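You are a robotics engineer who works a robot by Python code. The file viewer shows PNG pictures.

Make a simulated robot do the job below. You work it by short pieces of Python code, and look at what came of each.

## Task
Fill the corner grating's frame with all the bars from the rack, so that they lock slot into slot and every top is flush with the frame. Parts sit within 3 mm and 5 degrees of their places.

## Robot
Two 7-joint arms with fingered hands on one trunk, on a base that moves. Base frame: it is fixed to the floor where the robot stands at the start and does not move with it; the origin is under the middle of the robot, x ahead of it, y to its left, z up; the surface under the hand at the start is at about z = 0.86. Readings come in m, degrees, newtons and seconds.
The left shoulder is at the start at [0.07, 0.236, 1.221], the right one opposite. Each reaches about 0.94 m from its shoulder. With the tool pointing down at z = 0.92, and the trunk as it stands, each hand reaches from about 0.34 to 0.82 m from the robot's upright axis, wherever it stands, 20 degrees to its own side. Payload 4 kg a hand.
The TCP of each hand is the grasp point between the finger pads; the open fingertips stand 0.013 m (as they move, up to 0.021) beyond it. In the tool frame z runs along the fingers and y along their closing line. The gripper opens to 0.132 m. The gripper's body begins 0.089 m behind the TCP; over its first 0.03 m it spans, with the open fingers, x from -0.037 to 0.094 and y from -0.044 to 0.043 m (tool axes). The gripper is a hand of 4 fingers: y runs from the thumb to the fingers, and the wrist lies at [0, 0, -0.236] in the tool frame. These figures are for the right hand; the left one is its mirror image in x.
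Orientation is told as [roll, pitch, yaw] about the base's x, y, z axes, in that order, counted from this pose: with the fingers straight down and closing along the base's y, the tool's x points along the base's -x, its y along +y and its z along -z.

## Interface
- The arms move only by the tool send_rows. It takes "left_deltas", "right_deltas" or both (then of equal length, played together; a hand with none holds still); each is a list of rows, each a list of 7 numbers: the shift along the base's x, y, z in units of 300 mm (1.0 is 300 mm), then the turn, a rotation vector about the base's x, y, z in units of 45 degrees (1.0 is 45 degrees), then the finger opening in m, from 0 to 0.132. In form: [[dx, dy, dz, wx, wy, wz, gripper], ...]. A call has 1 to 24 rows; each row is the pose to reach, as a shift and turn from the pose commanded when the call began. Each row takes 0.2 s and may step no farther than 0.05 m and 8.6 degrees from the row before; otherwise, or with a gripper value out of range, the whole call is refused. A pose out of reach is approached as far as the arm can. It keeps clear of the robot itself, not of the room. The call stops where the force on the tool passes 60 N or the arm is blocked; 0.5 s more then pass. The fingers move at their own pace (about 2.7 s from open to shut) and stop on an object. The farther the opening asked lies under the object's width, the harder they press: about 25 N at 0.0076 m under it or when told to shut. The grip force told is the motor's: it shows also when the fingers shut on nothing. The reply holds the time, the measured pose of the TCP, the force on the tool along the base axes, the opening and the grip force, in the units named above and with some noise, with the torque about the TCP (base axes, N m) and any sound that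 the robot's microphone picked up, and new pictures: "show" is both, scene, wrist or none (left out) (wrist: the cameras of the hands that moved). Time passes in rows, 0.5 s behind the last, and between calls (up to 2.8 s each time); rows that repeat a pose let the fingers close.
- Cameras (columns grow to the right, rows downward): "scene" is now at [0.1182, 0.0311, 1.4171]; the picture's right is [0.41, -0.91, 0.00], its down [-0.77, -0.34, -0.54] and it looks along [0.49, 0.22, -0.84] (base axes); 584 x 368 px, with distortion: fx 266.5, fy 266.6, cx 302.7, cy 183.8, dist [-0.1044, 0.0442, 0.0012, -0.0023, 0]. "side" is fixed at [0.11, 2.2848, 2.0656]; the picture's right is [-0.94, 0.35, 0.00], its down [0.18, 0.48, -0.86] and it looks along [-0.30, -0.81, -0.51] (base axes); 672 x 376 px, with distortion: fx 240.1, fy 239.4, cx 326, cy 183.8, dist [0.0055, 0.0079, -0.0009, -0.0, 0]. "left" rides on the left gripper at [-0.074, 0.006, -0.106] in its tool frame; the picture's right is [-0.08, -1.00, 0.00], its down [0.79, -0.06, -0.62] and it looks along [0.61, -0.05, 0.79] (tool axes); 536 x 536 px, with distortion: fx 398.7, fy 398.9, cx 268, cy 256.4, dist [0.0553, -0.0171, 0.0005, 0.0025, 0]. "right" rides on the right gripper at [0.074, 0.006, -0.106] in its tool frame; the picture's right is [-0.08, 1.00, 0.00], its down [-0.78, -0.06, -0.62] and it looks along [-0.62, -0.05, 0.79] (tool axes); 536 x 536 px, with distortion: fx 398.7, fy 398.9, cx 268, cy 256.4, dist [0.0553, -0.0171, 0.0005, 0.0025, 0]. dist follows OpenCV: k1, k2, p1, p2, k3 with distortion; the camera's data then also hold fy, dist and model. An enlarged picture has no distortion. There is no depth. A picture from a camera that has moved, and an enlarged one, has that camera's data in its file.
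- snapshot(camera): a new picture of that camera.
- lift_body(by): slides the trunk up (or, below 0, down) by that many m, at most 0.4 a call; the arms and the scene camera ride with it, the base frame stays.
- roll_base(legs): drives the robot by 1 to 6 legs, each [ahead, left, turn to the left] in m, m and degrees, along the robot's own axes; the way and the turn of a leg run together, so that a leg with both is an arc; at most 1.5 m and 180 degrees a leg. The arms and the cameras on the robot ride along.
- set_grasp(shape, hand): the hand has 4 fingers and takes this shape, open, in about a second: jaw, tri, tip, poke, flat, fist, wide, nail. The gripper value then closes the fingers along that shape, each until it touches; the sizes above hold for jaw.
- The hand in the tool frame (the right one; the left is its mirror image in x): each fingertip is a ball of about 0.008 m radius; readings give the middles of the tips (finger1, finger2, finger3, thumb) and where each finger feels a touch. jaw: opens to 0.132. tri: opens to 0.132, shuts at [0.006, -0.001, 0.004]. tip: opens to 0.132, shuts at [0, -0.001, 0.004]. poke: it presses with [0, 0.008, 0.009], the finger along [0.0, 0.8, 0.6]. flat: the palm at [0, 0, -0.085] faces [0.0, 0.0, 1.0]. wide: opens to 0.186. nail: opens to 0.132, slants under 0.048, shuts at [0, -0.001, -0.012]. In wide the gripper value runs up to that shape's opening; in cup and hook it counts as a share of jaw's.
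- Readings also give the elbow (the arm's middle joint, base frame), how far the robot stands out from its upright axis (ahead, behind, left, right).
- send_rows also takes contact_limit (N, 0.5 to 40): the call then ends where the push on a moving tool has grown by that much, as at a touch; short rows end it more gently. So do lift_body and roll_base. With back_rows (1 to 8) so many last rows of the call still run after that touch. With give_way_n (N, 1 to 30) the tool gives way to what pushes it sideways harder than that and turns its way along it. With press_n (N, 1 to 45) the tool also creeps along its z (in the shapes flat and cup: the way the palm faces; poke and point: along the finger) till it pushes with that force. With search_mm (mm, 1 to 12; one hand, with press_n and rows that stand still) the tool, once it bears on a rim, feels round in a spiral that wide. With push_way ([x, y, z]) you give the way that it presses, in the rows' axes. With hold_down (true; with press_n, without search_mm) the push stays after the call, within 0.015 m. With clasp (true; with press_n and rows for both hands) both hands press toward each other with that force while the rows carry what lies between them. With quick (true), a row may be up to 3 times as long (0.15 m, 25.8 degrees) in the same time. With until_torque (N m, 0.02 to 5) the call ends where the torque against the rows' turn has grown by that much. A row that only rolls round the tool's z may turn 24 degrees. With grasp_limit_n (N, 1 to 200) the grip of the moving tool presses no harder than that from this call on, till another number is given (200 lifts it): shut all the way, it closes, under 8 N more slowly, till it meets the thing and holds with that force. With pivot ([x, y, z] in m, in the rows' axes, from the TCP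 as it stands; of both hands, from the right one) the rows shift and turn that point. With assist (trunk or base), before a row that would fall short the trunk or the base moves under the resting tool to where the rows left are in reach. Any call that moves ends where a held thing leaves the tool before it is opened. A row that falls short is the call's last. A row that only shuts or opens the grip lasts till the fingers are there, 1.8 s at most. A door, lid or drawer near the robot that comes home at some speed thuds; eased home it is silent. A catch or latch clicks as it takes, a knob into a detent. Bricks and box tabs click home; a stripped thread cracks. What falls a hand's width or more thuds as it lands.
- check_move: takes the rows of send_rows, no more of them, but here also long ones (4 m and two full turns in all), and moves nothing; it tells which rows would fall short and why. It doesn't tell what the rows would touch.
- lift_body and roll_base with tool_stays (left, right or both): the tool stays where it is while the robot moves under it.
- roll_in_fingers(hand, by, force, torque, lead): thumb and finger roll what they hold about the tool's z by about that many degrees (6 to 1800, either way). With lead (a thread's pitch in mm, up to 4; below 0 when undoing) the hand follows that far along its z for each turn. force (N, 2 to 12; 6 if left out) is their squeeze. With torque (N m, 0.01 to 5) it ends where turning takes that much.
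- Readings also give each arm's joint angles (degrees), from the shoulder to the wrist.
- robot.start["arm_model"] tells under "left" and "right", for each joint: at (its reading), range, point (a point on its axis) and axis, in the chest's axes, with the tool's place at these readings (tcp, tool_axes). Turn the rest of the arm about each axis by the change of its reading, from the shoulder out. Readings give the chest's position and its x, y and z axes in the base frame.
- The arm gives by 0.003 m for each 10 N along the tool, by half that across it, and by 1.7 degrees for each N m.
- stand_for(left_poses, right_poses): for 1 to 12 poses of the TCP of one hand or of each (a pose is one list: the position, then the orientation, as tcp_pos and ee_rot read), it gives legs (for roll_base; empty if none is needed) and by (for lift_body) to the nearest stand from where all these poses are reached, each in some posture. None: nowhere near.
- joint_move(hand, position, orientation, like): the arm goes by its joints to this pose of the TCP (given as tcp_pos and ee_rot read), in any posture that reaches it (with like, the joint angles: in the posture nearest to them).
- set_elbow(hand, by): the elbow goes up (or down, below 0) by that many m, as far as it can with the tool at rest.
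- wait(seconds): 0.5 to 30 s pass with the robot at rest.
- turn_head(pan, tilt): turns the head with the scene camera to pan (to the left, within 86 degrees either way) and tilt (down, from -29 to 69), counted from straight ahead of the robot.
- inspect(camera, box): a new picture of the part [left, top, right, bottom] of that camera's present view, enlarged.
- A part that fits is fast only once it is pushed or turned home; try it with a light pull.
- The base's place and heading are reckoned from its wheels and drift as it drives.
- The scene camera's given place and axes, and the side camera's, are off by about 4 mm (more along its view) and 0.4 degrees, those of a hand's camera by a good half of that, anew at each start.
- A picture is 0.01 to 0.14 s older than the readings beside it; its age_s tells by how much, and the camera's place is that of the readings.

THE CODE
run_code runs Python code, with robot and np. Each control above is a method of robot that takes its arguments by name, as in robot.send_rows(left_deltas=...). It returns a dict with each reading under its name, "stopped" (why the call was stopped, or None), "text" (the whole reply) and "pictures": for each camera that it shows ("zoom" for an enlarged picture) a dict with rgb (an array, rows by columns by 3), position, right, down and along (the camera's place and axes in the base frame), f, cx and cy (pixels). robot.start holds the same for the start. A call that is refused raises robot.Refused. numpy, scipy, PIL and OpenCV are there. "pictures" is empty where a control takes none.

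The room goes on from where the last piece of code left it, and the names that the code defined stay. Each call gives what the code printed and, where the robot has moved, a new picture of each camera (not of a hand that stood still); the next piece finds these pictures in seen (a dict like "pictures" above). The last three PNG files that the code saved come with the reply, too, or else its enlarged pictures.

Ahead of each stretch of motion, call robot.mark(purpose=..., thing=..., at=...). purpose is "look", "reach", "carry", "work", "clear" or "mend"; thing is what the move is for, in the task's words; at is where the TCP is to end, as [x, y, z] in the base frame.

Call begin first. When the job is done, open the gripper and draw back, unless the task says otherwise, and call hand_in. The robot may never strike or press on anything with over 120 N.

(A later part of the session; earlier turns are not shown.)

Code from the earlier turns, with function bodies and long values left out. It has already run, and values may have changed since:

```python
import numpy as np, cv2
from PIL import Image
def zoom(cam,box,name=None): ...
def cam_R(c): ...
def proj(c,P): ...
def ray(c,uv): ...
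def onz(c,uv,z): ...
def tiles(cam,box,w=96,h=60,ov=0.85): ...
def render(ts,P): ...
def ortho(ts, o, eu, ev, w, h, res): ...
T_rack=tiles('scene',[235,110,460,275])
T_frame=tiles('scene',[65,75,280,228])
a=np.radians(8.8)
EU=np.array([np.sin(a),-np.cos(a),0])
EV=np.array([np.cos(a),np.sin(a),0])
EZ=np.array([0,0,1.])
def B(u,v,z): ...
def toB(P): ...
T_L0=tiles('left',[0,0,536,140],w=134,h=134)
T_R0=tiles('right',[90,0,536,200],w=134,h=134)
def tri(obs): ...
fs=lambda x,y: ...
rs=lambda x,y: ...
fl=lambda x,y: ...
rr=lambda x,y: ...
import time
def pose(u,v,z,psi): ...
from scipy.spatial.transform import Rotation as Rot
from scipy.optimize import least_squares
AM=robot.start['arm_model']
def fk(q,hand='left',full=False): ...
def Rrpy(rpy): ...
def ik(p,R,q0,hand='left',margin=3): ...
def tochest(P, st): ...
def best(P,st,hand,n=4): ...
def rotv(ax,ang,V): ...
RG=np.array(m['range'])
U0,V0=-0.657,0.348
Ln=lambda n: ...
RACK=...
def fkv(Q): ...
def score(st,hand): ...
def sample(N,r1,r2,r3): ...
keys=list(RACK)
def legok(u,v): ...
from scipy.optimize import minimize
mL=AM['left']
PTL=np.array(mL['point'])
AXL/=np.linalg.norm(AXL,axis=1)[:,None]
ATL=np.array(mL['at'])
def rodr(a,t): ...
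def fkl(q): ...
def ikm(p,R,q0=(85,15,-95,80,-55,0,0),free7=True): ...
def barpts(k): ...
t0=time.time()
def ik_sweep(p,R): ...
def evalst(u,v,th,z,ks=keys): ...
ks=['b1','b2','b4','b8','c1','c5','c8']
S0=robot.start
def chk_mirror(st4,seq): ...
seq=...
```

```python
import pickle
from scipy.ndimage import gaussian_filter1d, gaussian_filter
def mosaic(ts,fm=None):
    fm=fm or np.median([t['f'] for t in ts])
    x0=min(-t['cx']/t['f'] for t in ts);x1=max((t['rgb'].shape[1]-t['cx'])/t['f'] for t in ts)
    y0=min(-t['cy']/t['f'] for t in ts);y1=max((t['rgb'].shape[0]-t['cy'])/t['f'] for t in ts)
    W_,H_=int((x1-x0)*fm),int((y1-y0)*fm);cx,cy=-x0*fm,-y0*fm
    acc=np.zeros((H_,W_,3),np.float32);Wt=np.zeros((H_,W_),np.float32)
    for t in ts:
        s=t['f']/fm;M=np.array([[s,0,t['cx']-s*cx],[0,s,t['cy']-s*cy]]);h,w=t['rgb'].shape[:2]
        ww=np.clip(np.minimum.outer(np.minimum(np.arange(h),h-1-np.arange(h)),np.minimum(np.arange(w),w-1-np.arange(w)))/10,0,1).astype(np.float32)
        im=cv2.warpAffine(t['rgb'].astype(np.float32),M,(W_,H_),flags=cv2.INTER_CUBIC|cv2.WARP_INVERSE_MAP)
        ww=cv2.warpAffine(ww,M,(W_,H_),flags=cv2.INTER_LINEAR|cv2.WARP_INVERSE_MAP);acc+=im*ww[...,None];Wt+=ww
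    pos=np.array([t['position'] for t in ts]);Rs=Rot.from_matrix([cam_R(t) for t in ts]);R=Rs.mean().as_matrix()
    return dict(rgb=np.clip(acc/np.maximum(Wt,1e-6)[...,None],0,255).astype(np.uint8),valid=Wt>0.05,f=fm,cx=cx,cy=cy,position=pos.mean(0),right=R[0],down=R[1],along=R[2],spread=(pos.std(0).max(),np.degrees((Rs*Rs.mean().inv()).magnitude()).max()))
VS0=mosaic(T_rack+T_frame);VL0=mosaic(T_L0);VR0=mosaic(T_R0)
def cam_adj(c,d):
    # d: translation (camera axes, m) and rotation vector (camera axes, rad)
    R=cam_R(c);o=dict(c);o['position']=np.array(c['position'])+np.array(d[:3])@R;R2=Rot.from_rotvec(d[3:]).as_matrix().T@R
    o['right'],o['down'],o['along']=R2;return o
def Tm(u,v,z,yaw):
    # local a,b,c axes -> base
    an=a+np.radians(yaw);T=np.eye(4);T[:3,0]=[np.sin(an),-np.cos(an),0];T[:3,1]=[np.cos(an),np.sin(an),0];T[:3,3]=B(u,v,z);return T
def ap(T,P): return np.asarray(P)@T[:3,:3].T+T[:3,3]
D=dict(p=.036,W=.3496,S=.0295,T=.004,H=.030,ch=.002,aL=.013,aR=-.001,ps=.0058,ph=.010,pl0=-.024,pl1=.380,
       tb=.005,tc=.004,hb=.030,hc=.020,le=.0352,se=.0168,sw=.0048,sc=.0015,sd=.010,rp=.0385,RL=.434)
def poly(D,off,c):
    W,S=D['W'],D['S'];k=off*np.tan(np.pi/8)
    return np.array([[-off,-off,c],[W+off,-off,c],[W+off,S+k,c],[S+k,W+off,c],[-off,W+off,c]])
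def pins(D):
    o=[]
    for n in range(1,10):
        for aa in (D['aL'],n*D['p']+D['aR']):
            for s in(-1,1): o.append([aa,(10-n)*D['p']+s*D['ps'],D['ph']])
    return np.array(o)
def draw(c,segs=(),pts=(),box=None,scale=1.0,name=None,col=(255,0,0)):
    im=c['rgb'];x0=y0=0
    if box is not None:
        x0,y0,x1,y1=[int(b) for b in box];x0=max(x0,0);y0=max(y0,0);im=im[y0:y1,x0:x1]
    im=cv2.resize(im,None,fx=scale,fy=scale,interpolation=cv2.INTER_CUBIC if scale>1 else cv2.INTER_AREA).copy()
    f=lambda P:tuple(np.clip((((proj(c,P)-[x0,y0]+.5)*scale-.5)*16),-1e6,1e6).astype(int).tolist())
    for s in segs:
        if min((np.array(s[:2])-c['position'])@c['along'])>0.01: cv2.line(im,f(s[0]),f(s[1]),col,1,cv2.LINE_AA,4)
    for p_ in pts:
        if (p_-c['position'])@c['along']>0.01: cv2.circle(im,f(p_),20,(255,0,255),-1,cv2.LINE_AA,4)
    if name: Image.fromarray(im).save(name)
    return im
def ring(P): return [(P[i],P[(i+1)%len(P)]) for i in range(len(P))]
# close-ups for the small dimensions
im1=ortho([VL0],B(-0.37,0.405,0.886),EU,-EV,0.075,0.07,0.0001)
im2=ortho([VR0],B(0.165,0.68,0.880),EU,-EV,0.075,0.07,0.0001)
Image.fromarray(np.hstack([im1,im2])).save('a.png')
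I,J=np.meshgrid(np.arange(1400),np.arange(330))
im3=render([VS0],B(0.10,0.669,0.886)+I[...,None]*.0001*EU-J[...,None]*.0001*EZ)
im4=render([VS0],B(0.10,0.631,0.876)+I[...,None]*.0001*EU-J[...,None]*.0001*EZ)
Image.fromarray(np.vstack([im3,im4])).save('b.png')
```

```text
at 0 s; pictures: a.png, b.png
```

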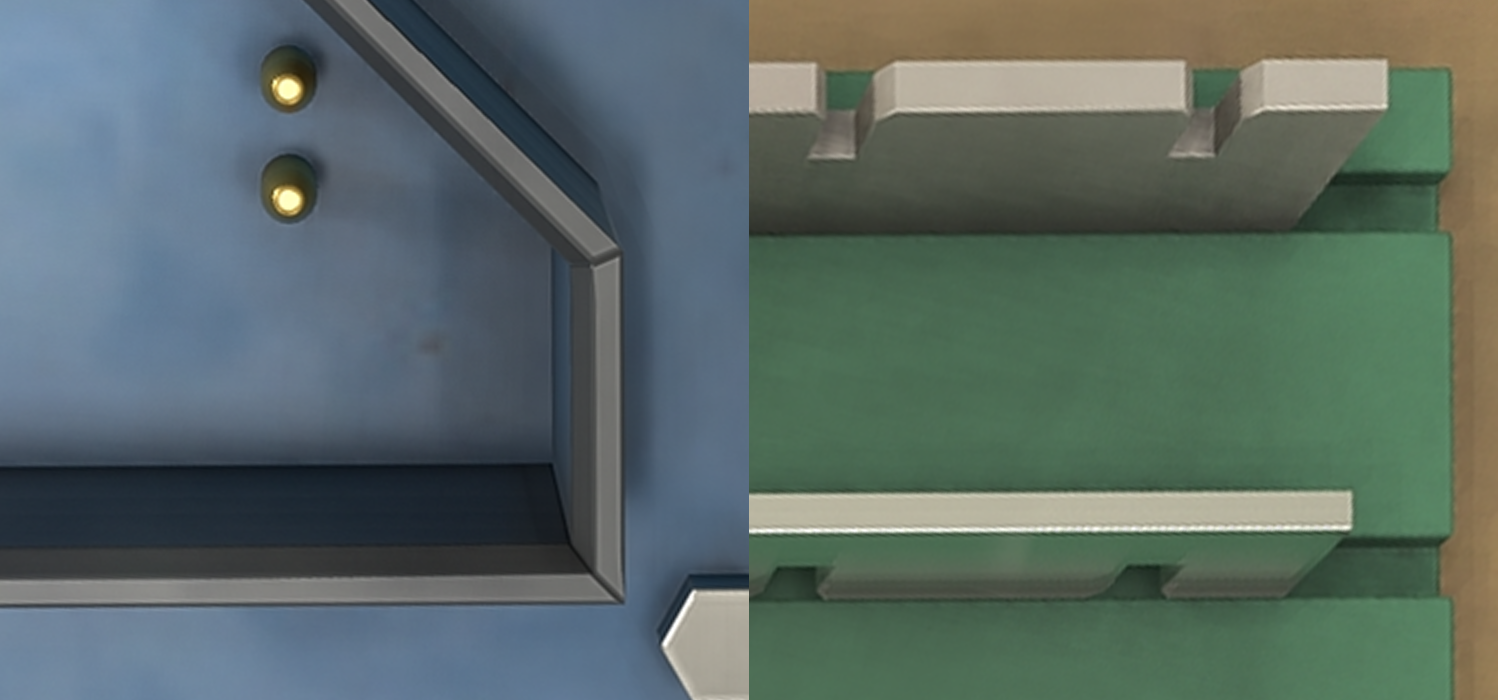

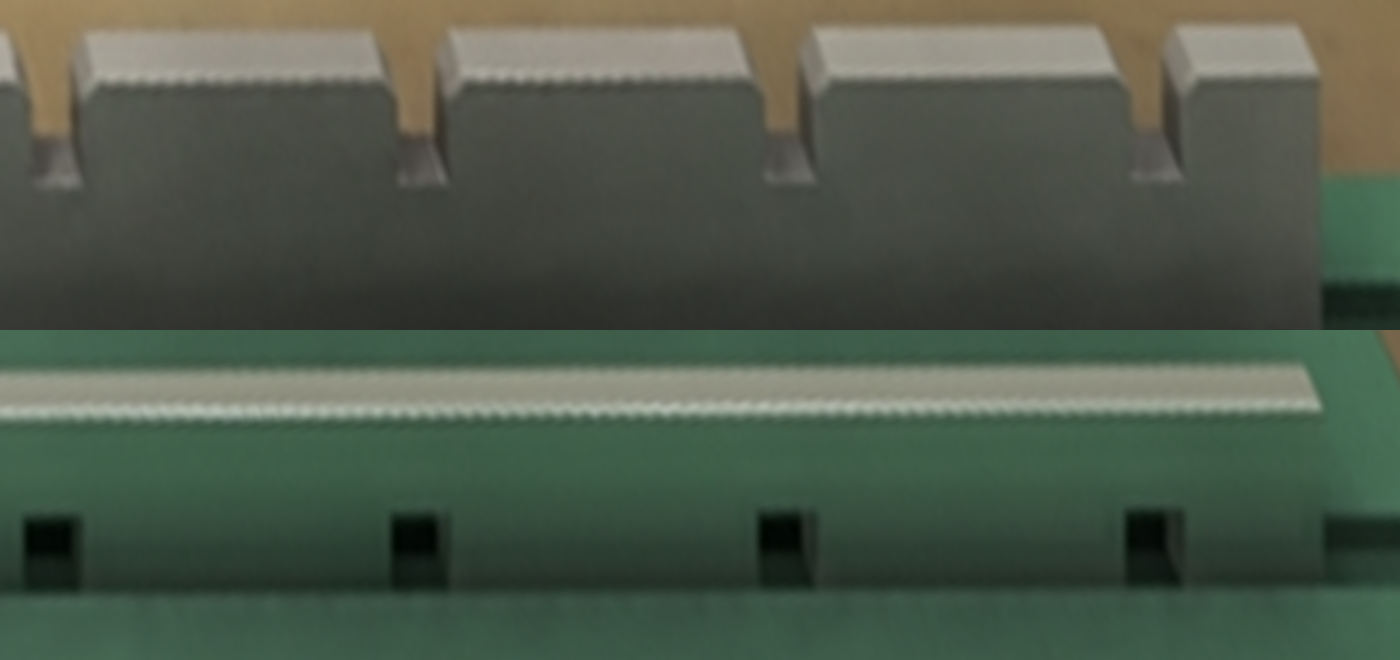

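```python
LIB=r'''
PAR={};PRI={}
def par(n,v,s):
    PAR[n]=float(v);PRI[n]=(float(v),float(s))
def dims(P): return {k[2:]:v for k,v in P.items() if k.startswith('D.')}
def poly(D,off,c):
    W,S=D['W'],D['S'];k=off*np.tan(np.pi/8)
    return np.array([[-off,-off,c],[W+off,-off,c],[W+off,S+k,c],[S+k,W+off,c],[-off,W+off,c]])
def frame_edges(D):
    E=[]
    for off,c in ((D['T'],D['H']),(D['ch'],D['H']),(0,0),(D['T'],0)):
        Q=poly(D,off,c);E+=[(Q[i],Q[(i+1)%5]) for i in range(5)]
    l0,l1=D['pl0'],D['pl1'];Q=np.array([[l0,l0,0],[l1,l0,0],[l1,l1,0],[l0,l1,0]]);E+=[(Q[i],Q[(i+1)%4]) for i in range(4)]
    return np.array(E)
def barlen(D,k): return D['le']+(int(k[1])-1)*D['p']+D['se']
def bar_dim(D,k): return (D['tb'],D['hb']) if k[0]=='b' else (D['tc'],D['hc'])
def bar_edges(D,k):
    # local: x from long end (0) to short end (L), y across, z=0 at top
    n=int(k[1]);L=barlen(D,k);t,h=bar_dim(D,k);t=t/2;E=[]
    xs=[0.]
    if k[0]=='b':
        for i in range(n): s=D['le']+i*D['p'];w=D['sw']/2+D['sc'];xs+=[s-w,s+w]
    xs.append(L)
    for i in range(0,len(xs),2):
        for s in(-t,t):E.append([[xs[i],s,0],[xs[i+1],s,0]])
    for x in xs:E.append([[x,-t,0],[x,t,0]])
    return np.array(E)
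def T6(d):
    T=np.eye(4);T[:3,:3]=Rot.from_rotvec(d[3:]).as_matrix();T[:3,3]=d[:3];return T
def get6(P,n): return np.array([P[n+'.'+c] for c in 'xyzrst'])
def par6(n,v,sp,sr):
    for i,c in enumerate('xyzrst'):par(n+'.'+c,v[i],sp if i<3 else np.radians(sr))
def Tobj(P,o):
    D=dims(P)
    if o=='F': return Tm(P['F.u'],P['F.v'],P['F.z'],P['F.a'])
    w,k=o.split(':')[:2];L=barlen(D,k);t,h=bar_dim(D,k)
    if w=='r':
        row,side,d=RACK[k];c=(L/2 if side=='L' else D['RL']-L/2)+P[o+'.u'];T=np.eye(4);T[:3,:3]=np.diag([d,d,1]);T[:3,3]=[c-d*L/2,(row-1)*D['rp']+P[o+'.v'],h]
        return Tm(P['K.u'],P['K.v'],P['K.z'],P['K.a'])@T
    if w=='p': return Tobj(P,'F')@Tplace(D,k)@Tmid(D,k,get6(P,o))
    if w=='h': return HB[o]@Tmid(D,k,get6(P,o))
def Tmid(D,k,d):
    C=np.eye(4);C[0,3]=barlen(D,k)/2;return C@T6(d)@np.linalg.inv(C)
def Tplace(D,k):
    n=int(k[1]);T=np.eye(4);g=D['p']-D['le']
    if k[0]=='b':T[:3,3]=[g,(10-n)*D['p']+D['v1'],D['hb']]
    else:T[:3,:3]=[[0,-1,0],[1,0,0],[0,0,1]];T[:3,3]=[(10-n)*D['p'],g+D['v1'],D['hb']]
    return T
def obj_edges(D,o): return frame_edges(D) if o=='F' else bar_edges(D,o.split(':')[1])
def pinpos(D):
    return np.array([[aa,(10-n)*D['p']+D['v1']+s*D['ps'],0] for n in range(1,10) for aa in (D['aL'],n*D['p']+D['aR']) for s in(-1,1)])
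_an=np.linspace(0,2*np.pi,16,endpoint=False);_c=np.c_[np.cos(_an),np.sin(_an),0*_an]
def pinshape(D): return np.r_[_c*D['pr'],_c*D['pr']+[0,0,D['ph']-D['pc']],_c*D['pt']+[0,0,D['ph']]]
def camT(P,V):
    T=np.eye(4);T[:3,:3]=cam_R(V).T;T[:3,3]=V['position']
    return T@T6(get6(P,'C'+V['cam']))@T6(get6(P,V['id']))
def camof(P,V):
    T=camT(P,V);o=dict(V);o['position']=T[:3,3];o['right'],o['down'],o['along']=T[:3,:3].T;return o
def hullc(xy):
    h=cv2.convexHull((xy*1000).astype(np.float32),returnPoints=False)[:,0];q=xy[h];m=q.mean(0);q=q-m;q2=np.roll(q,-1,0);cr=q[:,0]*q2[:,1]-q[:,1]*q2[:,0]
    return m+((q+q2)*cr[:,None]).sum(0)/(3*cr.sum())
def solids(P,objs):
    D=dims(P);S=[]
    for o in objs:
        T=Tobj(P,o)
        if o=='F':
            Q=poly(D,0,0)
            for i in range(5):
                d=Q[(i+1)%5]-Q[i];l=np.linalg.norm(d);d/=l;A=np.eye(4);A[:3,0]=d;A[:3,1]=[-d[1],d[0],0];A[:3,3]=Q[i]
                S.append((T@A,np.array([-.002,-D['T'],0]),np.array([l+.002,0,D['H']-.004])));S.append((T@A,np.array([-.002,-D['T'],0]),np.array([l+.002,-D['ch'],D['H']])))
        else:
            k=o.split(':')[1];t,h=bar_dim(D,k);S.append((T,np.array([0,-t/2,-h]),np.array([barlen(D,k),t/2,0])))
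    return S
def visible(X,c,S,grow=-1e-4,t0=0.0005):
    X=np.atleast_2d(X);vis=np.ones(len(X),bool)
    for T,l,h in S:
        Ti=np.linalg.inv(T);o=ap(Ti,X);d=ap(Ti,c)-o;n=np.linalg.norm(d,axis=1);d=d/n[:,None];d[np.abs(d)<1e-9]=1e-9
        ta=(l-grow-o)/d;tb=(h+grow-o)/d;tn=np.minimum(ta,tb).max(1);tf=np.maximum(ta,tb).min(1)
        vis&=~((tn<tf)&(tf>t0)&(tn<n))
    return vis
def measure(V,rng_mm=1.2,objs=None,mind=6):
    P=PAR;D=dims(P);c=camof(P,V);S=solids(P,V['objs']);img=V['rgb'];ok=V['valid'];H_,W_=ok.shape;M={}
    for o in (objs or V['objs']):
        T=Tobj(P,o);E=ap(T,obj_edges(D,o));rows=[]
        for ei,(p0,p1) in enumerate(E):
            l=np.linalg.norm(p1-p0);mg=min(.003,l*.2);nch=max(1,int(round(l/.025)));ts=np.linspace(mg/l,1-mg/l,nch+1)
            for j in range(nch):
                X=p0+np.linspace(ts[j],ts[j+1],24)[:,None]*(p1-p0);dep=(X-c['position'])@c['along']
                if dep.min()<.03:continue
                uv=proj(c,X);ins=(uv[:,0]>8)&(uv[:,0]<W_-9)&(uv[:,1]>8)&(uv[:,1]<H_-9)
                if ins.sum()<12:continue
                ins[ins]=ok[uv[ins,1].astype(int),uv[ins,0].astype(int)];ins&=visible(X,c['position'],S)
                if ins.sum()<12:continue
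                uv=uv[ins];d=uv[-1]-uv[0];ln=np.linalg.norm(d)
                if ln<3:continue
                nrm=np.array([-d[1],d[0]])/ln;ppm=c['f']/dep[ins].mean()*1e-3;R_=max(rng_mm*ppm,2.5);s=np.arange(-R_-4,R_+4.01,.25)
                G=(uv[:,None]+s[None,:,None]*nrm).astype(np.float32);pr=cv2.remap(img,G[...,0],G[...,1],cv2.INTER_CUBIC).astype(float).mean(0)
                g=np.linalg.norm(gaussian_filter1d(pr,3.5,axis=0,order=1),axis=1)*4
                pk=np.where((g[1:-1]>g[:-2])&(g[1:-1]>=g[2:])&(np.abs(s[1:-1])<=R_)&(g[1:-1]>mind))[0]+1
                if not len(pk):continue
                i=pk[np.argmax(g[pk]*np.exp(-.5*(s[pk]/(.7*R_))**2))];off=s[i]+.25*.5*(g[i-1]-g[i+1])/(g[i-1]-2*g[i]+g[i+1])
                q=uv.mean(0)+off*nrm;rows.append([ei,(q[0]-c['cx'])/c['f'],(q[1]-c['cy'])/c['f'],np.hypot(.3,.1*ppm)/c['f']*(1.5 if l<.01 else 1),ppm])
        if rows:M[o]=np.array(rows)
        if o=='F':
            rows=[];sh=pinshape(D)
            for i,pp in enumerate(pinpos(D)):
                X=ap(T,pp+sh);dep=((X-c['position'])@c['along']).mean()
                if dep<.03:continue
                uv=proj(c,X);ppm=c['f']/dep*1e-3;mg=int((rng_mm+.6)*ppm+2);x0,y0=(uv.min(0)-mg).astype(int);x1,y1=(uv.max(0)+mg+1).astype(int)
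                if x0<0 or y0<0 or x1>=W_ or y1>=H_ or not ok[y0:y1,x0:x1].all():continue
                if not visible(ap(T,pp+sh*[1.1,1.1,1]+[0,0,3e-4]),c['position'],S).all():continue
                im=img[y0:y1,x0:x1].astype(float);k_=(im[...,2]-im[...,0])/(im[...,2]+im[...,0]+15)
                hm=np.zeros(k_.shape,np.uint8);cv2.fillConvexPoly(hm,cv2.convexHull(((uv-[x0,y0])*16).astype(np.int32)),1,cv2.LINE_8,4);ar=hm.sum()
                if not (hm==0).any():continue
                bg=np.median(k_[hm==0]);fg=np.median(k_[hm>0])
                if bg-fg<.15:continue
                mk=(gaussian_filter(k_,.7)<bg*.6+fg*.4).astype(np.uint8);nl,lb=cv2.connectedComponents(mk);cnt=np.bincount(lb[hm>0],minlength=nl);cnt[0]=0
                if cnt.max()==0:continue
                yy,xx=np.nonzero(lb==cnt.argmax());xy=np.c_[xx,yy].astype(float)
                if len(xy)<20:continue
                ha=cv2.contourArea(cv2.convexHull(xy.astype(np.float32)))
                if not .72<ha/ar<1.2:continue
                q=hullc(xy)+[x0,y0];rows.append([i,(q[0]-c['cx'])/c['f'],(q[1]-c['cy'])/c['f'],np.hypot(.3,.1*ppm)/c['f'],ppm,ha/ar])
            if rows:M['pins']=np.array(rows)
    if objs is None:V['M']=M
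    else:
        V.setdefault('M',{})
        for o in objs:
            V['M'].pop(o,None)
            if o=='F':V['M'].pop('pins',None)
        V['M'].update(M)
def resid(P,V,only=None):
    D=dims(P);Ci=np.linalg.inv(camT(P,V));out=[]
    for o,m in V['M'].items():
        if only is not None and o not in only:continue
        if o=='pins':
            T=Ci@Tobj(P,'F');X=ap(T,pinpos(D)[m[:,0].astype(int)][:,None]+pinshape(D)[None]);xy=X[...,:2]/X[...,2:]
            out.append(((np.array([hullc(q) for q in xy])-m[:,1:3])/m[:,3:4]).ravel())
        else:
            E=ap(Ci@Tobj(P,o),obj_edges(D,o)[m[:,0].astype(int)]);n=np.cross(E[:,0],E[:,1]);n/=np.linalg.norm(n[:,:2],axis=1)[:,None]
            out.append((n[:,0]*m[:,1]+n[:,1]*m[:,2]+n[:,2])/m[:,3])
    return np.concatenate(out) if out else np.zeros(0)
def deps(n,V):
    g=n.rsplit('.',1)[0];ks=list(V['M'])
    if g in('D','C'+V['cam'],V['id']):return ks
    if g=='F':return [o for o in ks if o in('F','pins') or o[:2]=='p:']
    if g=='K':return [o for o in ks if o[:2]=='r:']
    return [o for o in ks if o==g]
def solve(Vs,groups,it=4,cau=2.0):
    names=[n for n in PAR if (n in groups or n.rsplit('.',1)[0] in groups) and PRI[n][1]>0];N=len(names);sg=np.array([PRI[n][1] for n in names])
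    for _ in range(it):
        Hh=np.eye(N);g=np.array([(PAR[n]-PRI[n][0]) for n in names])/sg
        for V in Vs:
            if not V['M']:continue
            rs={o:resid(PAR,V,[o]) for o in V['M']};st=dict(zip(rs,np.cumsum([0]+[len(r) for r in rs.values()])));r=np.concatenate(list(rs.values()));J=np.zeros((len(r),N))
            for j,n in enumerate(names):
                os_=deps(n,V)
                if not os_:continue
                P=dict(PAR);h=1e-3 if n.endswith('.a') else 1e-5;P[n]+=h;r2=resid(P,V,os_);k=0
                for o in os_:
                    l=len(rs[o]);J[st[o]:st[o]+l,j]=(r2[k:k+l]-rs[o])/h*sg[j];k+=l
            w=1/(1+(r/cau)**2);Hh+=J.T@(J*w[:,None]);g+=J.T@(w*r)
        dx=-np.linalg.solve(Hh,g)
        for n,d_,s in zip(names,dx,sg):PAR[n]+=d_*s
    global SIG;SIG=dict(zip(names,np.sqrt(np.diag(np.linalg.inv(Hh)))*sg))
def stats(V):
    o={}
    for k in V['M']:
        r=resid(PAR,V,[k]);g=k if k in('F','pins') or k[0]=='h' else k[0];o.setdefault(g,[]).extend(r)
    return {k:(len(r),round(float(np.median(np.abs(r))),2)) for k,r in o.items()}
def show(V,name,box=None,scale=None,objs=None,dots=True):
    c=camof(PAR,V);D=dims(PAR);S=solids(PAR,V['objs']);segs=[]
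    for o in (objs or V['objs']):
        for p0,p1 in ap(Tobj(PAR,o),obj_edges(D,o)):
            n=max(2,int(np.linalg.norm(p1-p0)/.006));X=p0+np.linspace(0,1,n)[:,None]*(p1-p0);v=visible(X,c['position'],S)
            segs+=[(X[i],X[i+1]) for i in range(n-1) if v[i] and v[i+1] and (i%2==0)]
    pts=ap(Tobj(PAR,'F'),pinpos(D)+[0,0,D['ph']]) if 'F' in (objs or V['objs']) else []
    h,w=V['rgb'].shape[:2]
    if box is not None:w,h=box[2]-box[0],box[3]-box[1]
    return draw(c,segs,pts,box,scale or min(1,900/max(w,h)),name)
def pr(g,sc=1000): print(g,{n.rsplit('.',1)[1]:round(PAR[n]*(1 if n.endswith('.a') else 57.296 if n[-2:] in('.r','.s','.t') and g!='D' else sc),2) for n in PAR if n.rsplit('.',1)[0]==g})
def mkview(V,vid,cam,objs,sp=3e-4,sr=.05):
    V['id']=vid;V['cam']=cam;V['objs']=list(objs);V['M']={};par6(vid,np.zeros(6),sp,sr);VIEWS[vid]=V;return V
'''
exec(LIB);open('lib.py','w').write(LIB)
VIEWS={};HB={}
for n,(v,s) in dict(p=(.036,.0004),W=(.349,.003),S=(.0295,.003),T=(.005,.0005),H=(.030,.001),ch=(.0025,.0005),aL=(.013,.002),aR=(-.001,.002),v1=(0,.002),ps=(.0059,.0003),ph=(.010,.002),pr=(.003,0),pt=(.0015,0),pc=(.003,0),pl0=(-.029,.004),pl1=(.378,.004),
       tb=(.005,.0003),tc=(.004,.0003),hb=(.030,.0005),hc=(.020,.001),le=(.0356,.001),se=(.016,.001),sw=(.0048,0),sc=(.0015,.0005),rp=(.038,.001),RL=(.434,.004)).items():par('D.'+n,v,s)
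par('F.u',-.662,.01);par('F.v',.348,.01);par('F.z',.855,.01);par('F.a',.1,1)
par('K.u',-.203,.01);par('K.v',.3595,.01);par('K.z',.853,.01);par('K.a',.15,1)
for k in RACK: par('r:'+k+'.u',0,.0003);par('r:'+k+'.v',0,.0002)
par6('Cscene',np.zeros(6),.004,.4);par6('Cleft',np.zeros(6),.002,.22);par6('Cright',np.zeros(6),.002,.22)
allr=['r:'+k for k in RACK]
mkview(VS0,'S0','scene',['F']+allr);mkview(VL0,'L0','left',['F']+allr);mkview(VR0,'R0','right',allr)
# start from hand-picked corners
def nrm_(V,Pw): q=cam_R(V)@(Pw-V['position']);return q[:2]/q[2]
def corner(o,i,j=None):
    return lambda P:ap(Tobj(P,o),(poly(dims(P),dims(P)['T'],dims(P)['H'])[i] if o=='F' else np.array([0 if i==0 else barlen(dims(P),o[2:]),j*bar_dim(dims(P),o[2:])[0]/2,0])))
obs=[(VS0,fs(1043,1022),corner('F',1)),(VL0,fl(814,274),corner('F',1)),(VL0,fl(814,152),corner('F',2)),(VS0,fs(103,1024),corner('F',0)),(VS0,fs(103,84),corner('F',4)),
 (VS0,fs(990,956),lambda P:ap(Tobj(P,'F'),pinpos(dims(P))[34]+[0,0,.01])),(VL0,fl(696,132),lambda P:ap(Tobj(P,'F'),pinpos(dims(P))[34]+[0,0,.01])),
 (VS0,fs(213,209),lambda P:ap(Tobj(P,'F'),pinpos(dims(P))[1]+[0,0,.01])),(VS0,fs(213,958),lambda P:ap(Tobj(P,'F'),pinpos(dims(P))[32]+[0,0,.01])),
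 (VS0,rs(59,932),corner('r:b2',0,-1)),(VL0,fl(1186,225),corner('r:b2',0,-1)),(VS0,rs(68,847),corner('r:c4',0,-1)),(VL0,fl(1172,82),corner('r:c4',0,-1)),
 (VS0,rs(383,149),corner('r:b8',0,1)),(VR0,rr(63,93),corner('r:b8',0,1)),(VS0,rs(1154,144),corner('r:b8',1,1)),(VR0,rr(1096,87),corner('r:b8',1,1)),(VS0,rs(749,435),corner('r:b4',0,1)),(VR0,rr(555,479),corner('r:b4',0,1)),(VS0,rs(1154,433),corner('r:b4',1,1)),(VR0,rr(1097,476),corner('r:b4',1,1)),(VS0,rs(1144,929),corner('r:c8',1,1)),(VS0,rs(654,268),corner('r:c5',0,1)),(VR0,rr(433,234),corner('r:c5',0,1))]
nm=[n for n in PAR if n[:2] in('D.','F.','K.','Cs','Cl','Cr') and PRI[n][1]>0];sg=np.array([PRI[n][1] for n in nm]);x0=np.array([PAR[n] for n in nm])
def f(x):
    P=dict(PAR);P.update(zip(nm,x0+x*sg));r=[]
    for V,(c_,Pw),fn in obs:
        q=ap(np.linalg.inv(camT(P,V)),fn(P));r+=list((q[:2]/q[2]-nrm_(V,Pw))*q[2]/.0004)
    return np.r_[r,x]
s=least_squares(f,np.zeros(len(nm)));PAR.update(zip(nm,x0+s.x*sg));print(s.fun[:2*len(obs)].round(1))
for g in('D','F','K','Cscene','Cleft','Cright'):pr(g)
Vs=[VS0,VL0,VR0];t0=time.time()
for rg_ in(2,1.2,1):
    for V in Vs:measure(V,rg_)
    solve(Vs,['D','F','K','Cscene','Cleft','Cright','S0','L0','R0']+allr,it=2)
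    print([stats(V) for V in Vs],time.time()-t0)
for g in('D','F','K','Cscene','Cleft','Cright'):pr(g)
im=show(VS0,'a.png',scale=0.5)
```

```text
[ 0.2 -0.1  0.1 -0.1 -0.3 -0.1 -0.2  0.3  0.1  0.2 -0.1 -0.1  0.1  0.2
  0.2 -0.3 -0.2  0.  -0.   0.1 -0.2  0.1 -0.2  0.3  0.3 -0.   0.4 -0.6
  0.3  0.1 -0.6  0.1  0.1 -0.4 -0.8  0.   0.8  0.1  0.2  0.4 -0.3  0.3
  0.2 -0.5  0.6  0.1 -1.  -0.2]
D {'p': np.float64(35.93), 'W': np.float64(350.72), 'S': np.float64(27.25), 'T': np.float64(5.01), 'H': np.float64(30.94), 'ch': np.float64(2.5), 'aL': np.float64(12.7), 'aR': np.float64(-0.67), 'v1': np.float64(-0.09), 'ps': np.float64(5.77), 'ph': np.float64(10.0), 'pr': 3.0, 'pt': 1.5, 'pc': 3.0, 'pl0': np.float64(-29.0), 'pl1': np.float64(378.0), 'tb': np.float64(4.94), 'tc': np.float64(3.96), 'hb': np.float64(30.02), 'hc': np.float64(19.98), 'le': np.float64(35.81), 'se': np.float64(16.21), 'sw': 4.8, 'sc': np.float64(1.5), 'rp': np.float64(38.02), 'RL': np.float64(432.01)}
F {'u': np.float64(-665.05), 'v': np.float64(348.75), 'z': np.float64(859.08), 'a': np.float64(0.2)}
K {'u': np.float64(-204.01), 'v': np.float64(360.48), 'z': np.float64(857.79), 'a': np.float64(0.23)}
Cscene {'x': np.float64(2.63), 'y': np.float64(-2.39), 'z': np.float64(2.11), 'r': np.float64(0.12), 's': np.float64(-0.18), 't': np.float64(-0.03)}
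Cleft {'x': np.float64(-0.84), 'y': np.float64(0.75), 'z': np.float64(0.46), 'r': np.float64(-0.07), 's': np.float64(-0.06), 't': np.float64(0.0)}
Cright {'x': np.float64(-0.67), 'y': np.float64(-0.24), 'z': np.float64(0.24), 'r': np.float64(0.06), 's': np.float64(-0.09), 't': np.float64(0.03)}
[{'F': (159, 0.44), 'pins': (34, 0.38), 'r': (374, 0.26)}, {'F': (51, 0.59), 'pins': (6, 0.61), 'r': (18, 0.71)}, {'r': (151, 0.33)}] 1.970141887664795
[{'F': (170, 0.43), 'r': (373, 0.28)}, {'F': (51, 0.89), 'pins': (6, 0.34), 'r': (18, 0.62)}, {'r': (151, 0.33)}] 3.841554880142212
[{'F': (186, 0.4), 'r': (374, 0.29)}, {'F': (55, 0.56), 'pins': (6, 0.17), 'r': (18, 0.78)}, {'r': (151, 0.34)}] 5.721944332122803
D {'p': np.float64(35.86), 'W': np.float64(351.09), 'S': np.float64(27.98), 'T': np.float64(4.5), 'H': np.float64(29.93), 'ch': np.float64(1.97), 'aL': np.float64(13.0), 'aR': np.float64(0.45), 'v1': np.float64(-0.3), 'ps': np.float64(5.77), 'ph': np.float64(9.65), 'pr': 3.0, 'pt': 1.5, 'pc': 3.0, 'pl0': np.float64(-29.3), 'pl1': np.float64(380.41), 'tb': np.float64(4.94), 'tc': np.float64(4.02), 'hb': np.float64(30.02), 'hc': np.float64(20.01), 'le': np.float64(35.33), 'se': np.float64(16.0), 'sw': 4.8, 'sc': np.float64(1.34), 'rp': np.float64(37.81), 'RL': np.float64(429.56)}
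F {'u': np.float64(-663.1), 'v': np.float64(350.83), 'z': np.float64(862.11), 'a': np.float64(0.09)}
K {'u': np.float64(-202.5), 'v': np.float64(361.74), 'z': np.float64(860.49), 'a': np.float64(0.11)}
Cscene {'x': np.float64(3.99), 'y': np.float64(-3.2), 'z': np.float64(3.71), 'r': np.float64(0.18), 's': np.float64(-0.17), 't': np.float64(0.08)}
Cleft {'x': np.float64(-2.28), 'y': np.float64(1.26), 'z': np.float64(1.84), 'r': np.float64(0.27), 's': np.float64(0.37), 't': np.float64(0.35)}
Cright {'x': np.float64(-1.69), 'y': np.float64(0.86), 'z': np.float64(0.13), 'r': np.float64(0.21), 's': np.float64(-0.05), 't': np.float64(0.12)}
at 0 s; pictures: a.png
```

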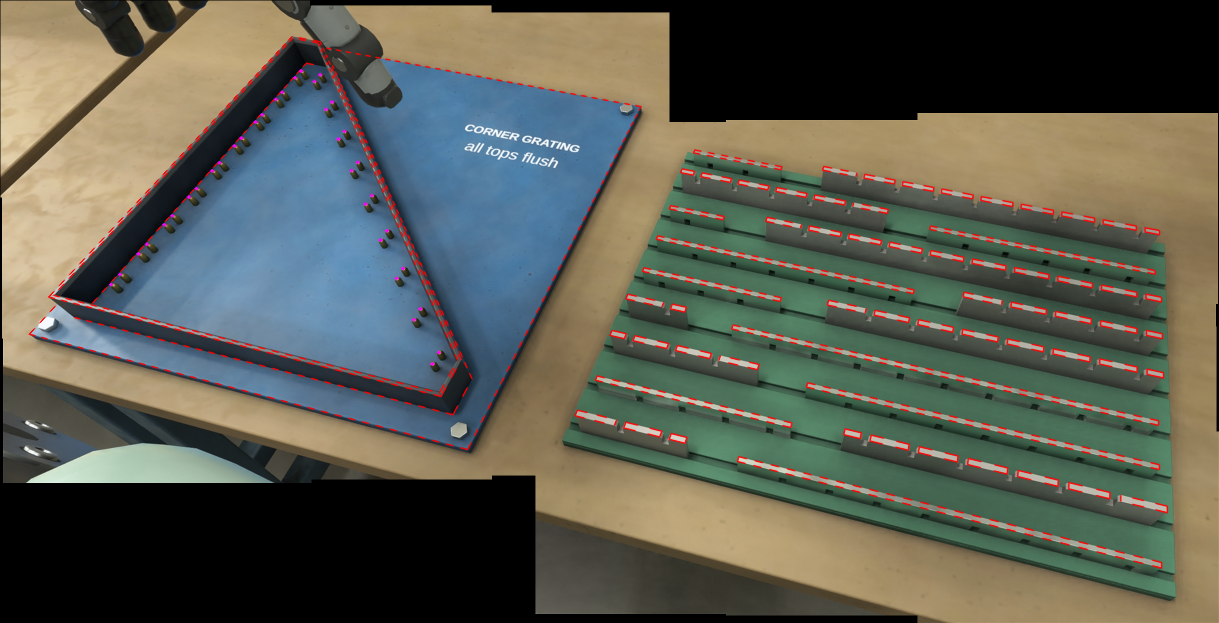

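```python
def brief(r,h='left'):
    ks=['stopped','t',h+'_tcp_pos',h+'_ee_rot',h+'_wrist_force',h+'_ft_torque',h+'_grip_width',h+'_gripper_force',h+'_joint angles']
    print({k.replace(h+'_',''):r.get(k) for k in ks},'uvz',toB(np.array(r[h+'_tcp_pos'])).round(4).tolist(),'chest z',r['chest position'][2])
    ex={k:v for k,v in r.items() if k not in S0 and k not in('pictures',)}
    if ex:print(ex)
robot.mark(purpose='reach',thing='first slotted bar in the rack',at=[0.46,0.42,1.376])
r=robot.lift_body(by=0.22);brief(r)
r=robot.roll_base(legs=[[0.091,0.044,-4.5]]);print(r['text'])
LAST=r
```

```text
{'stopped': None, 't': 3.2, 'tcp_pos': [0.3423, 0.4028, 1.3772], 'ee_rot': [-0.1, 0.1, 0.0], 'wrist_force': [-0.2, 0.1, -0.2], 'ft_torque': [0.04, 0.05, -0.01], 'grip_width': 0.1318, 'gripper_force': 0.0, 'joint angles': [13.5, 140.3, 2.7, 126.6, -68.9, 49.3, -138.7]} uvz [-0.3457, 0.3999, 1.3772] chest z 1.44
t: 5.0
left_tcp_pos: [0.4696, 0.4178, 1.3731]
left_ee_rot: [-0.3, 0.5, -4.5]
left_wrist_force: [-0.2, 0.3, 0.8]
left_ft_torque: [-0.02, 0.0, 0.04]
left_grip_width: 0.1318
left_gripper_force: 0.1
left_shape: jaw
left_fingertips: [[-0.0224, 0.0735, 0.0057], [-0.0002, 0.0741, 0.0046], [0.0234, 0.0742, 0.005], [0.0003, -0.0764, 0.0036]]
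left_joint angles: [13.8, 140.2, 2.6, 126.9, -68.9, 49.3, -138.6]
left_elbow: [0.1679, 0.4903, 1.7051]
right_tcp_pos: [0.6561, -0.0115, 1.3962]
right_ee_rot: [-0.2, 0.3, -4.6]
right_wrist_force: [-0.2, 0.3, 0.3]
right_ft_torque: [0.01, -0.03, -0.01]
right_grip_width: 0.1318
right_gripper_force: 0.0
right_shape: jaw
right_fingertips: [[0.0231, 0.0737, 0.0048], [0.0, 0.0746, 0.0046], [-0.0232, 0.0737, 0.0055], [-0.0003, -0.0748, 0.0038]]
right_joint angles: [135.6, -1.6, -119.6, 67.5, -84.2, 53.0, 59.3]
right_elbow: [0.402, -0.1827, 1.6775]
trunk travel left (down, up): [-0.919, 0.021]
robot x, y, heading: [0.0934, 0.0403, -4.3]
stands out: [0.619, 0.288, 0.543, 0.298]
chest position: [0.1013, 0.045, 1.4398]
chest axes: [[0.9969, -0.0787, -0.0062], [0.0787, 0.9969, -0.0031], [0.0064, 0.0026, 1.0]]
head pan, tilt: [24.2, 57.0]
at 5 s; pictures: scene, right, left, side
```

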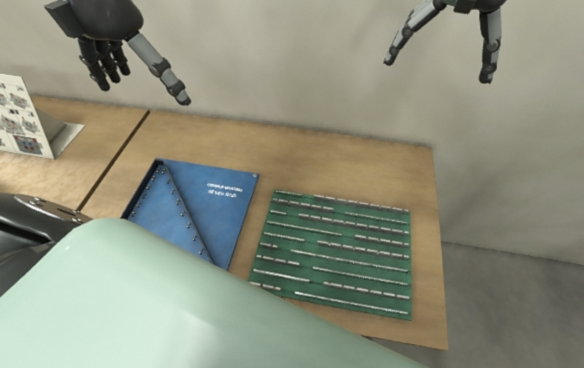

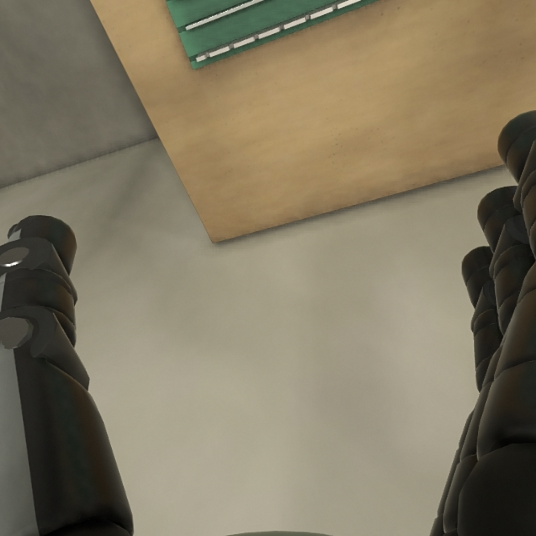

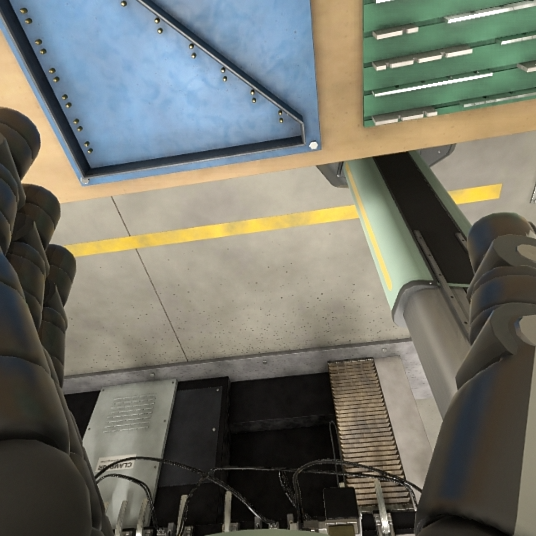

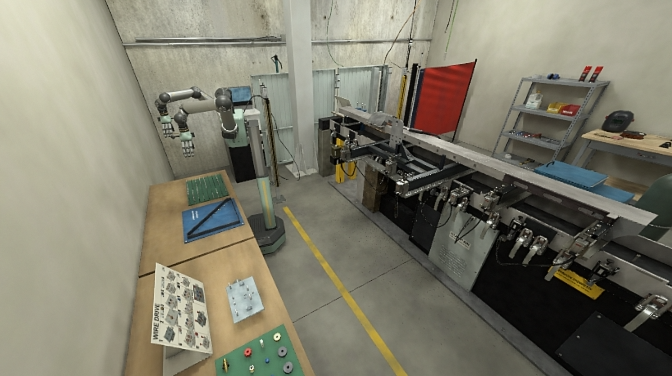

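```python
LIB2=r'''
def camT(P,V):
    T=np.eye(4);T[:3,:3]=cam_R(V).T;T[:3,3]=V['position']
    if V.get('drift'):T=T6([P['G.x'],P['G.y'],0,0,0,P['G.t']])@T
    return T@T6(get6(P,'C'+V['cam']))@T6(get6(P,V['id']))
def deps(n,V):
    g=n.rsplit('.',1)[0];ks=list(V['M'])
    if g in('D','C'+V['cam'],V['id']) or (g=='G' and V.get('drift')):return ks
    if g=='F':return [o for o in ks if o in('F','pins') or o[:2]=='p:']
    if g=='K':return [o for o in ks if o[:2]=='r:']
    return [o for o in ks if o==g]
def pr(g,sc=1000): print(g,{n.rsplit('.',1)[1]:round(float(PAR[n])*(1 if n.endswith('.a') else 57.296 if n[-2:] in('.r','.s','.t') and g!='D' else sc),2) for n in PAR if n.rsplit('.',1)[0]==g})
def grab(cam,box,w,h=None,fm=None):
    ts=tiles(cam,box,w=w,h=h or w,ov=.93);return mosaic(ts,fm)
def coarse(V,objs,R=.008,step=.0007):
    # shift of the camera in the base plane that best lays the model's edges on the picture's
    c=camof(PAR,V);D=dims(PAR);S=solids(PAR,V['objs']);X=[];Nn=[]
    for o in objs:
        for p0,p1 in ap(Tobj(PAR,o),obj_edges(D,o)):
            l=np.linalg.norm(p1-p0);n=max(2,int(l/.008));x=p0+np.linspace(.15,.85,n)[:,None]*(p1-p0);x=x[((x-c['position'])@c['along'])>.03]
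            if len(x)==0:continue
            x=x[visible(x,c['position'],S)]
            if len(x)==0:continue
            d=proj(c,x+(p1-p0)/l*1e-3)-proj(c,x);d/=np.linalg.norm(d,axis=1)[:,None];X.append(x);Nn.append(np.c_[-d[:,1],d[:,0]])
    X=np.vstack(X);Nn=np.vstack(Nn);g=gaussian_filter(V['rgb'].astype(np.float32).mean(2),1.5);gy,gx=np.gradient(g);gx*=cv2.erode(V['valid'].astype(np.uint8),np.ones((9,9),np.uint8));gy*=cv2.erode(V['valid'].astype(np.uint8),np.ones((9,9),np.uint8));best=(0,None)
    for dx in np.arange(-R,R,step):
        for dy in np.arange(-R,R,step):
            uv=proj(c,X-[dx,dy,0]).astype(np.float32)[None];s=np.sqrt(np.abs(cv2.remap(gx,uv[...,0],uv[...,1],1)[0]*Nn[:,0]+cv2.remap(gy,uv[...,0],uv[...,1],1)[0]*Nn[:,1])).sum()
            if s>best[0]:best=(s,np.array([dx,dy,0]))
    d=cam_R(c)@best[1]
    for i,ch in enumerate('xyz'):PAR[V['id']+'.'+ch]+=d[i]
    return best[1]
'''
exec(LIB2);open('lib.py','a').write(LIB2)
par('G.x',0,.005);par('G.y',0,.005);par('G.t',0,.005)
for V in(VS0,VL0,VR0):V['drift']=True
par('D.p',.036,0);par('D.rp',.038,0)
tl=tiles('left',[0,0,536,200],w=134,h=134,ov=.93)
print(np.array([np.r_[t['position'],t['along']] for t in tl]).round(4))
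VL1=mosaic(tl);VS1=grab('scene',[115,150,420,325],96,60);print(VL1['spread'],VS1['spread'])
mkview(VL1,'L1','left',['F']+allr);mkview(VS1,'S1','scene',['F']+allr)
for V in(VL1,VS1):print(coarse(V,['F']+allr))
Vs=[VS0,VL0,VR0,VL1,VS1]
for rg_ in(2,1.2,1):
    for V in Vs:measure(V,rg_)
    solve(Vs,['D','F','K','G','Cscene','Cleft','Cright']+[V['id'] for V in Vs]+allr,it=2)
print([stats(V) for V in Vs])
for g in['D','F','K','G','Cscene','Cleft','Cright']+[V['id'] for V in Vs]:pr(g)
im=show(VL1,'a.png',scale=0.62)
```

```text
[[ 0.543   0.4176  1.48   -0.623  -0.0038 -0.7822]
 [ 0.543   0.4176  1.48   -0.623  -0.0038 -0.7822]
 [ 0.543   0.4176  1.48   -0.623  -0.0038 -0.7822]
 [ 0.543   0.4176  1.48   -0.623  -0.0038 -0.7822]
 [ 0.543   0.4176  1.48   -0.623  -0.0038 -0.7822]
 [ 0.543   0.4176  1.48   -0.623  -0.0038 -0.7822]
 [ 0.543   0.4176  1.48   -0.623  -0.0038 -0.7822]
 [ 0.543   0.4176  1.48   -0.623  -0.0038 -0.7822]
 [ 0.543   0.4176  1.48   -0.623  -0.0038 -0.7822]
 [ 0.543   0.4176  1.48   -0.623  -0.0038 -0.7822]]
(np.float64(2.220446049250313e-16), np.float64(2.0992263266797107e-14)) (np.float64(2.7755575615628914e-17), np.float64(2.163011035067324e-14))
[0.0011 0.0025 0.    ]
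[-0.0017 -0.0003  0.    ]
[{'F': (189, 0.49), 'pins': (40, 0.55), 'r': (376, 0.31)}, {'F': (54, 0.59), 'pins': (8, 0.43), 'r': (18, 0.72)}, {'r': (151, 0.34)}, {'F': (136, 0.78), 'pins': (46, 0.63), 'r': (78, 0.65)}, {'F': (119, 0.42), 'pins': (8, 1.1), 'r': (376, 0.29)}]
D {'p': 36.0, 'W': 352.36, 'S': 27.97, 'T': 4.57, 'H': 29.97, 'ch': 2.04, 'aL': 14.21, 'aR': 0.24, 'v1': 0.01, 'ps': 5.77, 'ph': 11.21, 'pr': 3.0, 'pt': 1.5, 'pc': 3.0, 'pl0': -29.54, 'pl1': 381.9, 'tb': 4.96, 'tc': 4.0, 'hb': 30.02, 'hc': 19.98, 'le': 35.48, 'se': 16.1, 'sw': 4.8, 'sc': 1.35, 'rp': 38.0, 'RL': 431.3}
F {'u': -665.75, 'v': 348.0, 'z': 860.21, 'a': 0.29}
K {'u': -203.49, 'v': 360.35, 'z': 858.76, 'a': 0.29}
G {'x': -0.03, 'y': -0.67, 't': 0.13}
Cscene {'x': 3.78, 'y': -1.9, 'z': 2.49, 'r': 0.15, 's': -0.23, 't': -0.02}
Cleft {'x': -2.42, 'y': 0.88, 'z': 1.23, 'r': 0.2, 's': 0.14, 't': 0.26}
Cright {'x': -1.87, 'y': 0.81, 'z': 0.28, 'r': 0.2, 's': -0.02, 't': 0.09}
S0 {'x': -0.04, 'y': -0.28, 'z': 0.11, 'r': 0.04, 's': 0.04, 't': 0.05}
L0 {'x': 0.1, 'y': 0.35, 'z': -0.0, 'r': -0.01, 's': 0.07, 't': -0.0}
R0 {'x': -0.04, 'y': 0.02, 'z': 0.01, 'r': 0.01, 's': -0.0, 't': 0.0}
L1 {'x': -0.15, 'y': -0.33, 'z': 0.03, 'r': 0.02, 's': -0.07, 't': 0.02}
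S1 {'x': 0.06, 'y': 0.27, 'z': -0.1, 'r': -0.03, 's': -0.05, 't': -0.05}
at 5 s; pictures: a.png
```

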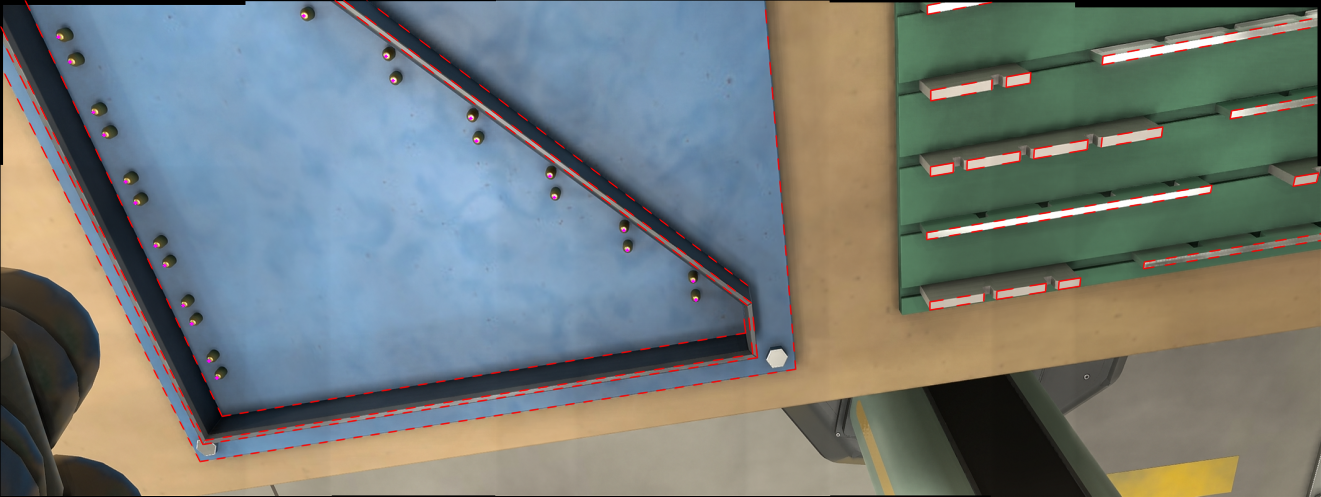

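```python
def chestT(r):
    T=np.eye(4);T[:3,:3]=np.array(r['chest axes']).T;T[:3,3]=r['chest position'];return T
CH=chestT(LAST)
def qfor(p,psi):
    Ci=np.linalg.inv(CH);pc=ap(Ci,p);R=Ci[:3,:3]@Rrpy([0,0,psi]);q,mg=ik_sweep(pc,R)
    if q is None:return None,mg
    _,RR,_,A_=fkl(q);e=Rot.from_matrix(R@RR.T).as_rotvec();q[6]=(q[6]+np.degrees(e@A_[6])+180)%360-180;return q,mg
def ctr(k,w): 
    D=dims(PAR);T=Tobj(PAR,'r:'+k) if w=='r' else Tobj(PAR,'F')@Tplace(D,k);return ap(T,[barlen(D,k)/2,0,0])
PS=98.8+PAR['K.a']
for k in RACK:
    d=RACK[k][2];rot=(0 if d==1 else 180) if k[0]=='b' else (90 if d==1 else -90)
    q1,m1=qfor(ctr(k,'r'),PS);q2,m2=qfor(ctr(k,'p'),PS+rot);print(k,rot,q1.round(0),round(m1),q2.round(0),round(m2))
pt=ctr('b5','r')+[0,0,0.12];qt,_=qfor(pt,PS);print(pt,qt)
q0=np.array(LAST['left_joint angles'])
for s in np.linspace(0,1,9):
    p,R,P_,_=fkl(q0+s*(qt-q0));print(ap(CH,p).round(2),R[:,2].round(2),ap(CH,P_[3]).round(2))
```

```text
b2 0 [  59.   45. -115.  129.  -64.  -46.    1.] 15 [  62.   71. -105.   51.  -50.   17.  -89.] 34
c8 90 [  74.   -5. -125.  102.  -60.  -22.   30.] 18 [ -8.  92. -45.  87. -37.   5.  12.] 47
c4 90 [  70.   34. -125.  122.  -56.  -38.    5.] 22 [  60.   94. -115.  115.  -37.  -18.   25.] 29
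b6 180 [  70.   -4. -115.   93.  -67.  -21.   21.] 17 [ -8.  93. -45.  95. -36.  -1. 107.] 48
b3 180 [  67.   43. -115.  121.  -61.  -35.   -4.] 23 [  62.   78. -105.   66.  -48.   11.   96.] 36
c7 90 [  78.   -4. -125.   93.  -56.  -14.   20.] 19 [ 11.  94. -65.  95. -35.  -1.  16.] 49
b1 0 [  69.   50. -115.  118.  -58.  -31.  -14.] 26 [  67.   60. -125.   34.  -43.   34.  -83.] 22
c9 90 [  79.    4. -125.   95.  -55.  -14.   14.] 22 [ 45.  89. -95.  77. -40.   9.   6.] 44
c3 -90 [  71.   42. -115.  109.  -58.  -25.  -14.] 26 [  58.   92. -115.  120.  -36.  -24. -151.] 24
b7 0 [  81.   -1. -125.   85.  -55.   -6.   10.] 22 [  51.   95. -105.  102.  -36.   -7.  -73.] 42
c6 90 [  74.   32. -115.  100.  -58.  -19.  -11.] 26 [  52.   94. -105.  102.  -37.   -7.   18.] 42
b4 0 [  74.   -6. -115.   65.  -63.   -5.   -2.] 17 [  60.   84. -105.   77.  -45.    6.  -80.] 39
c1 -90 [  74.   45. -115.   99.  -55.  -16.  -25.] 29 [ -21.   82.  -35.  128.  -43.  -37. -144.] 16
b9 0 [  76.    8. -115.   77.  -61.   -8.   -7.] 23 [  52.  100. -115.  114.  -28.  -15.  -73.] 30
b5 180 [  77.   33. -115.   89.  -58.  -11.  -21.] 26 [  58.   88. -105.   87.  -43.    2.  103.] 41
c5 90 [  69.   -6. -105.   46.  -66.   -7.  -23.] 17 [  51.   94. -105.  109.  -37.  -13.   22.] 35
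c2 -90 [  76.   37. -115.   82.  -55.   -7.  -31.] 29 [ -23.   88.  -35.  124.  -38.  -30. -147.] 20
b8 0 [  75.    1. -115.   54.  -61.    2.  -20.] 23 [  46.   98. -105.  108.  -31.  -11.  -72.] 36
[0.6029582  0.20191415 1.00877918] [ 9.88913887e+01  3.41048966e+01 -1.25000000e+02  1.04164496e+02
 -5.92164096e+01 -7.35886049e-02 -8.58364892e+00]
[0.46 0.42 1.38] [ 0. -0. -1.] [0.17 0.5  1.71]
[0.48 0.45 1.33] [ 0.11 -0.2  -0.97] [0.15 0.56 1.64]
[0.5  0.44 1.27] [ 0.16 -0.37 -0.91] [0.16 0.6  1.56]
[0.52 0.4  1.2 ] [ 0.15 -0.5  -0.85] [0.2  0.62 1.48]
[0.54 0.33 1.14] [ 0.09 -0.57 -0.81] [0.26 0.61 1.43]
[0.55 0.26 1.09] [-0.01 -0.57 -0.82] [0.33 0.59 1.4 ]
[0.56 0.2  1.05] [-0.09 -0.47 -0.88] [0.4  0.54 1.39]
[0.57 0.18 1.02] [-0.1  -0.27 -0.96] [0.46 0.49 1.42]
[0.6  0.2  1.01] [ 0.01  0.   -1.  ] [0.5  0.42 1.47]
at 5 s; pictures: none, as the robot has not moved
```

```python
robot.mark(purpose='reach',thing='five-slot bearing bar in the rack',at=[float(x) for x in ctr('b5','r')])
r=robot.joint_move(hand='left',position=[float(x) for x in pt],orientation=[0,0,float(PS)],like=[float(x) for x in qt]);brief(r);LAST=r
print(r['chest axes'])
VL2=mkview(grab('left',[0,0,536,400],190),'L2','left',['F']+allr)
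print(coarse(VL2,allr,R=.005))
Vs=[VS0,VL0,VR0,VL1,VS1,VL2]
def BA(Vs,new,rgs=(1.5,1,1),extra=()):
    for rg_ in rgs:
        for V in new:measure(V,rg_)
        solve(Vs,['D','F','K','G','Cscene','Cleft','Cright']+[V['id'] for V in Vs]+allr+list(extra),it=2)
    print([stats(V) for V in new])
    for g in['F','K','Cleft']+[V['id'] for V in new]+list(extra):pr(g)
BA(Vs,[VL2])
im=show(VL2,'a.png',scale=0.6)
```

```text
{'stopped': None, 't': 10.6, 'tcp_pos': [0.6019, 0.2014, 1.0088], 'ee_rot': [-0.1, 0.1, 99.3], 'wrist_force': [-0.1, -0.4, 0.0], 'ft_torque': [-0.01, 0.0, -0.01], 'grip_width': 0.1319, 'gripper_force': 0.0, 'joint angles': [97.0, 35.6, -122.0, 104.3, -61.4, -1.4, -9.4]} uvz [-0.1069, 0.6256, 1.0088] chest z 1.4415
[[0.9969, -0.0786, -0.0039], [0.0786, 0.9969, -0.001], [0.004, 0.0007, 1.0]]
[ 0.0013 -0.0008  0.    ]
[{'r': (169, 0.29)}]
F {'u': -665.0, 'v': 347.86, 'z': 860.06, 'a': 0.26}
K {'u': -202.64, 'v': 359.98, 'z': 858.55, 'a': 0.25}
Cleft {'x': -1.25, 'y': 0.8, 'z': 0.84, 'r': 0.1, 's': 0.1, 't': 0.24}
L2 {'x': 0.03, 'y': 0.42, 'z': -0.57, 'r': -0.09, 's': -0.0, 't': -0.05}
at 11 s; pictures: scene, right, left, side, a.png
```

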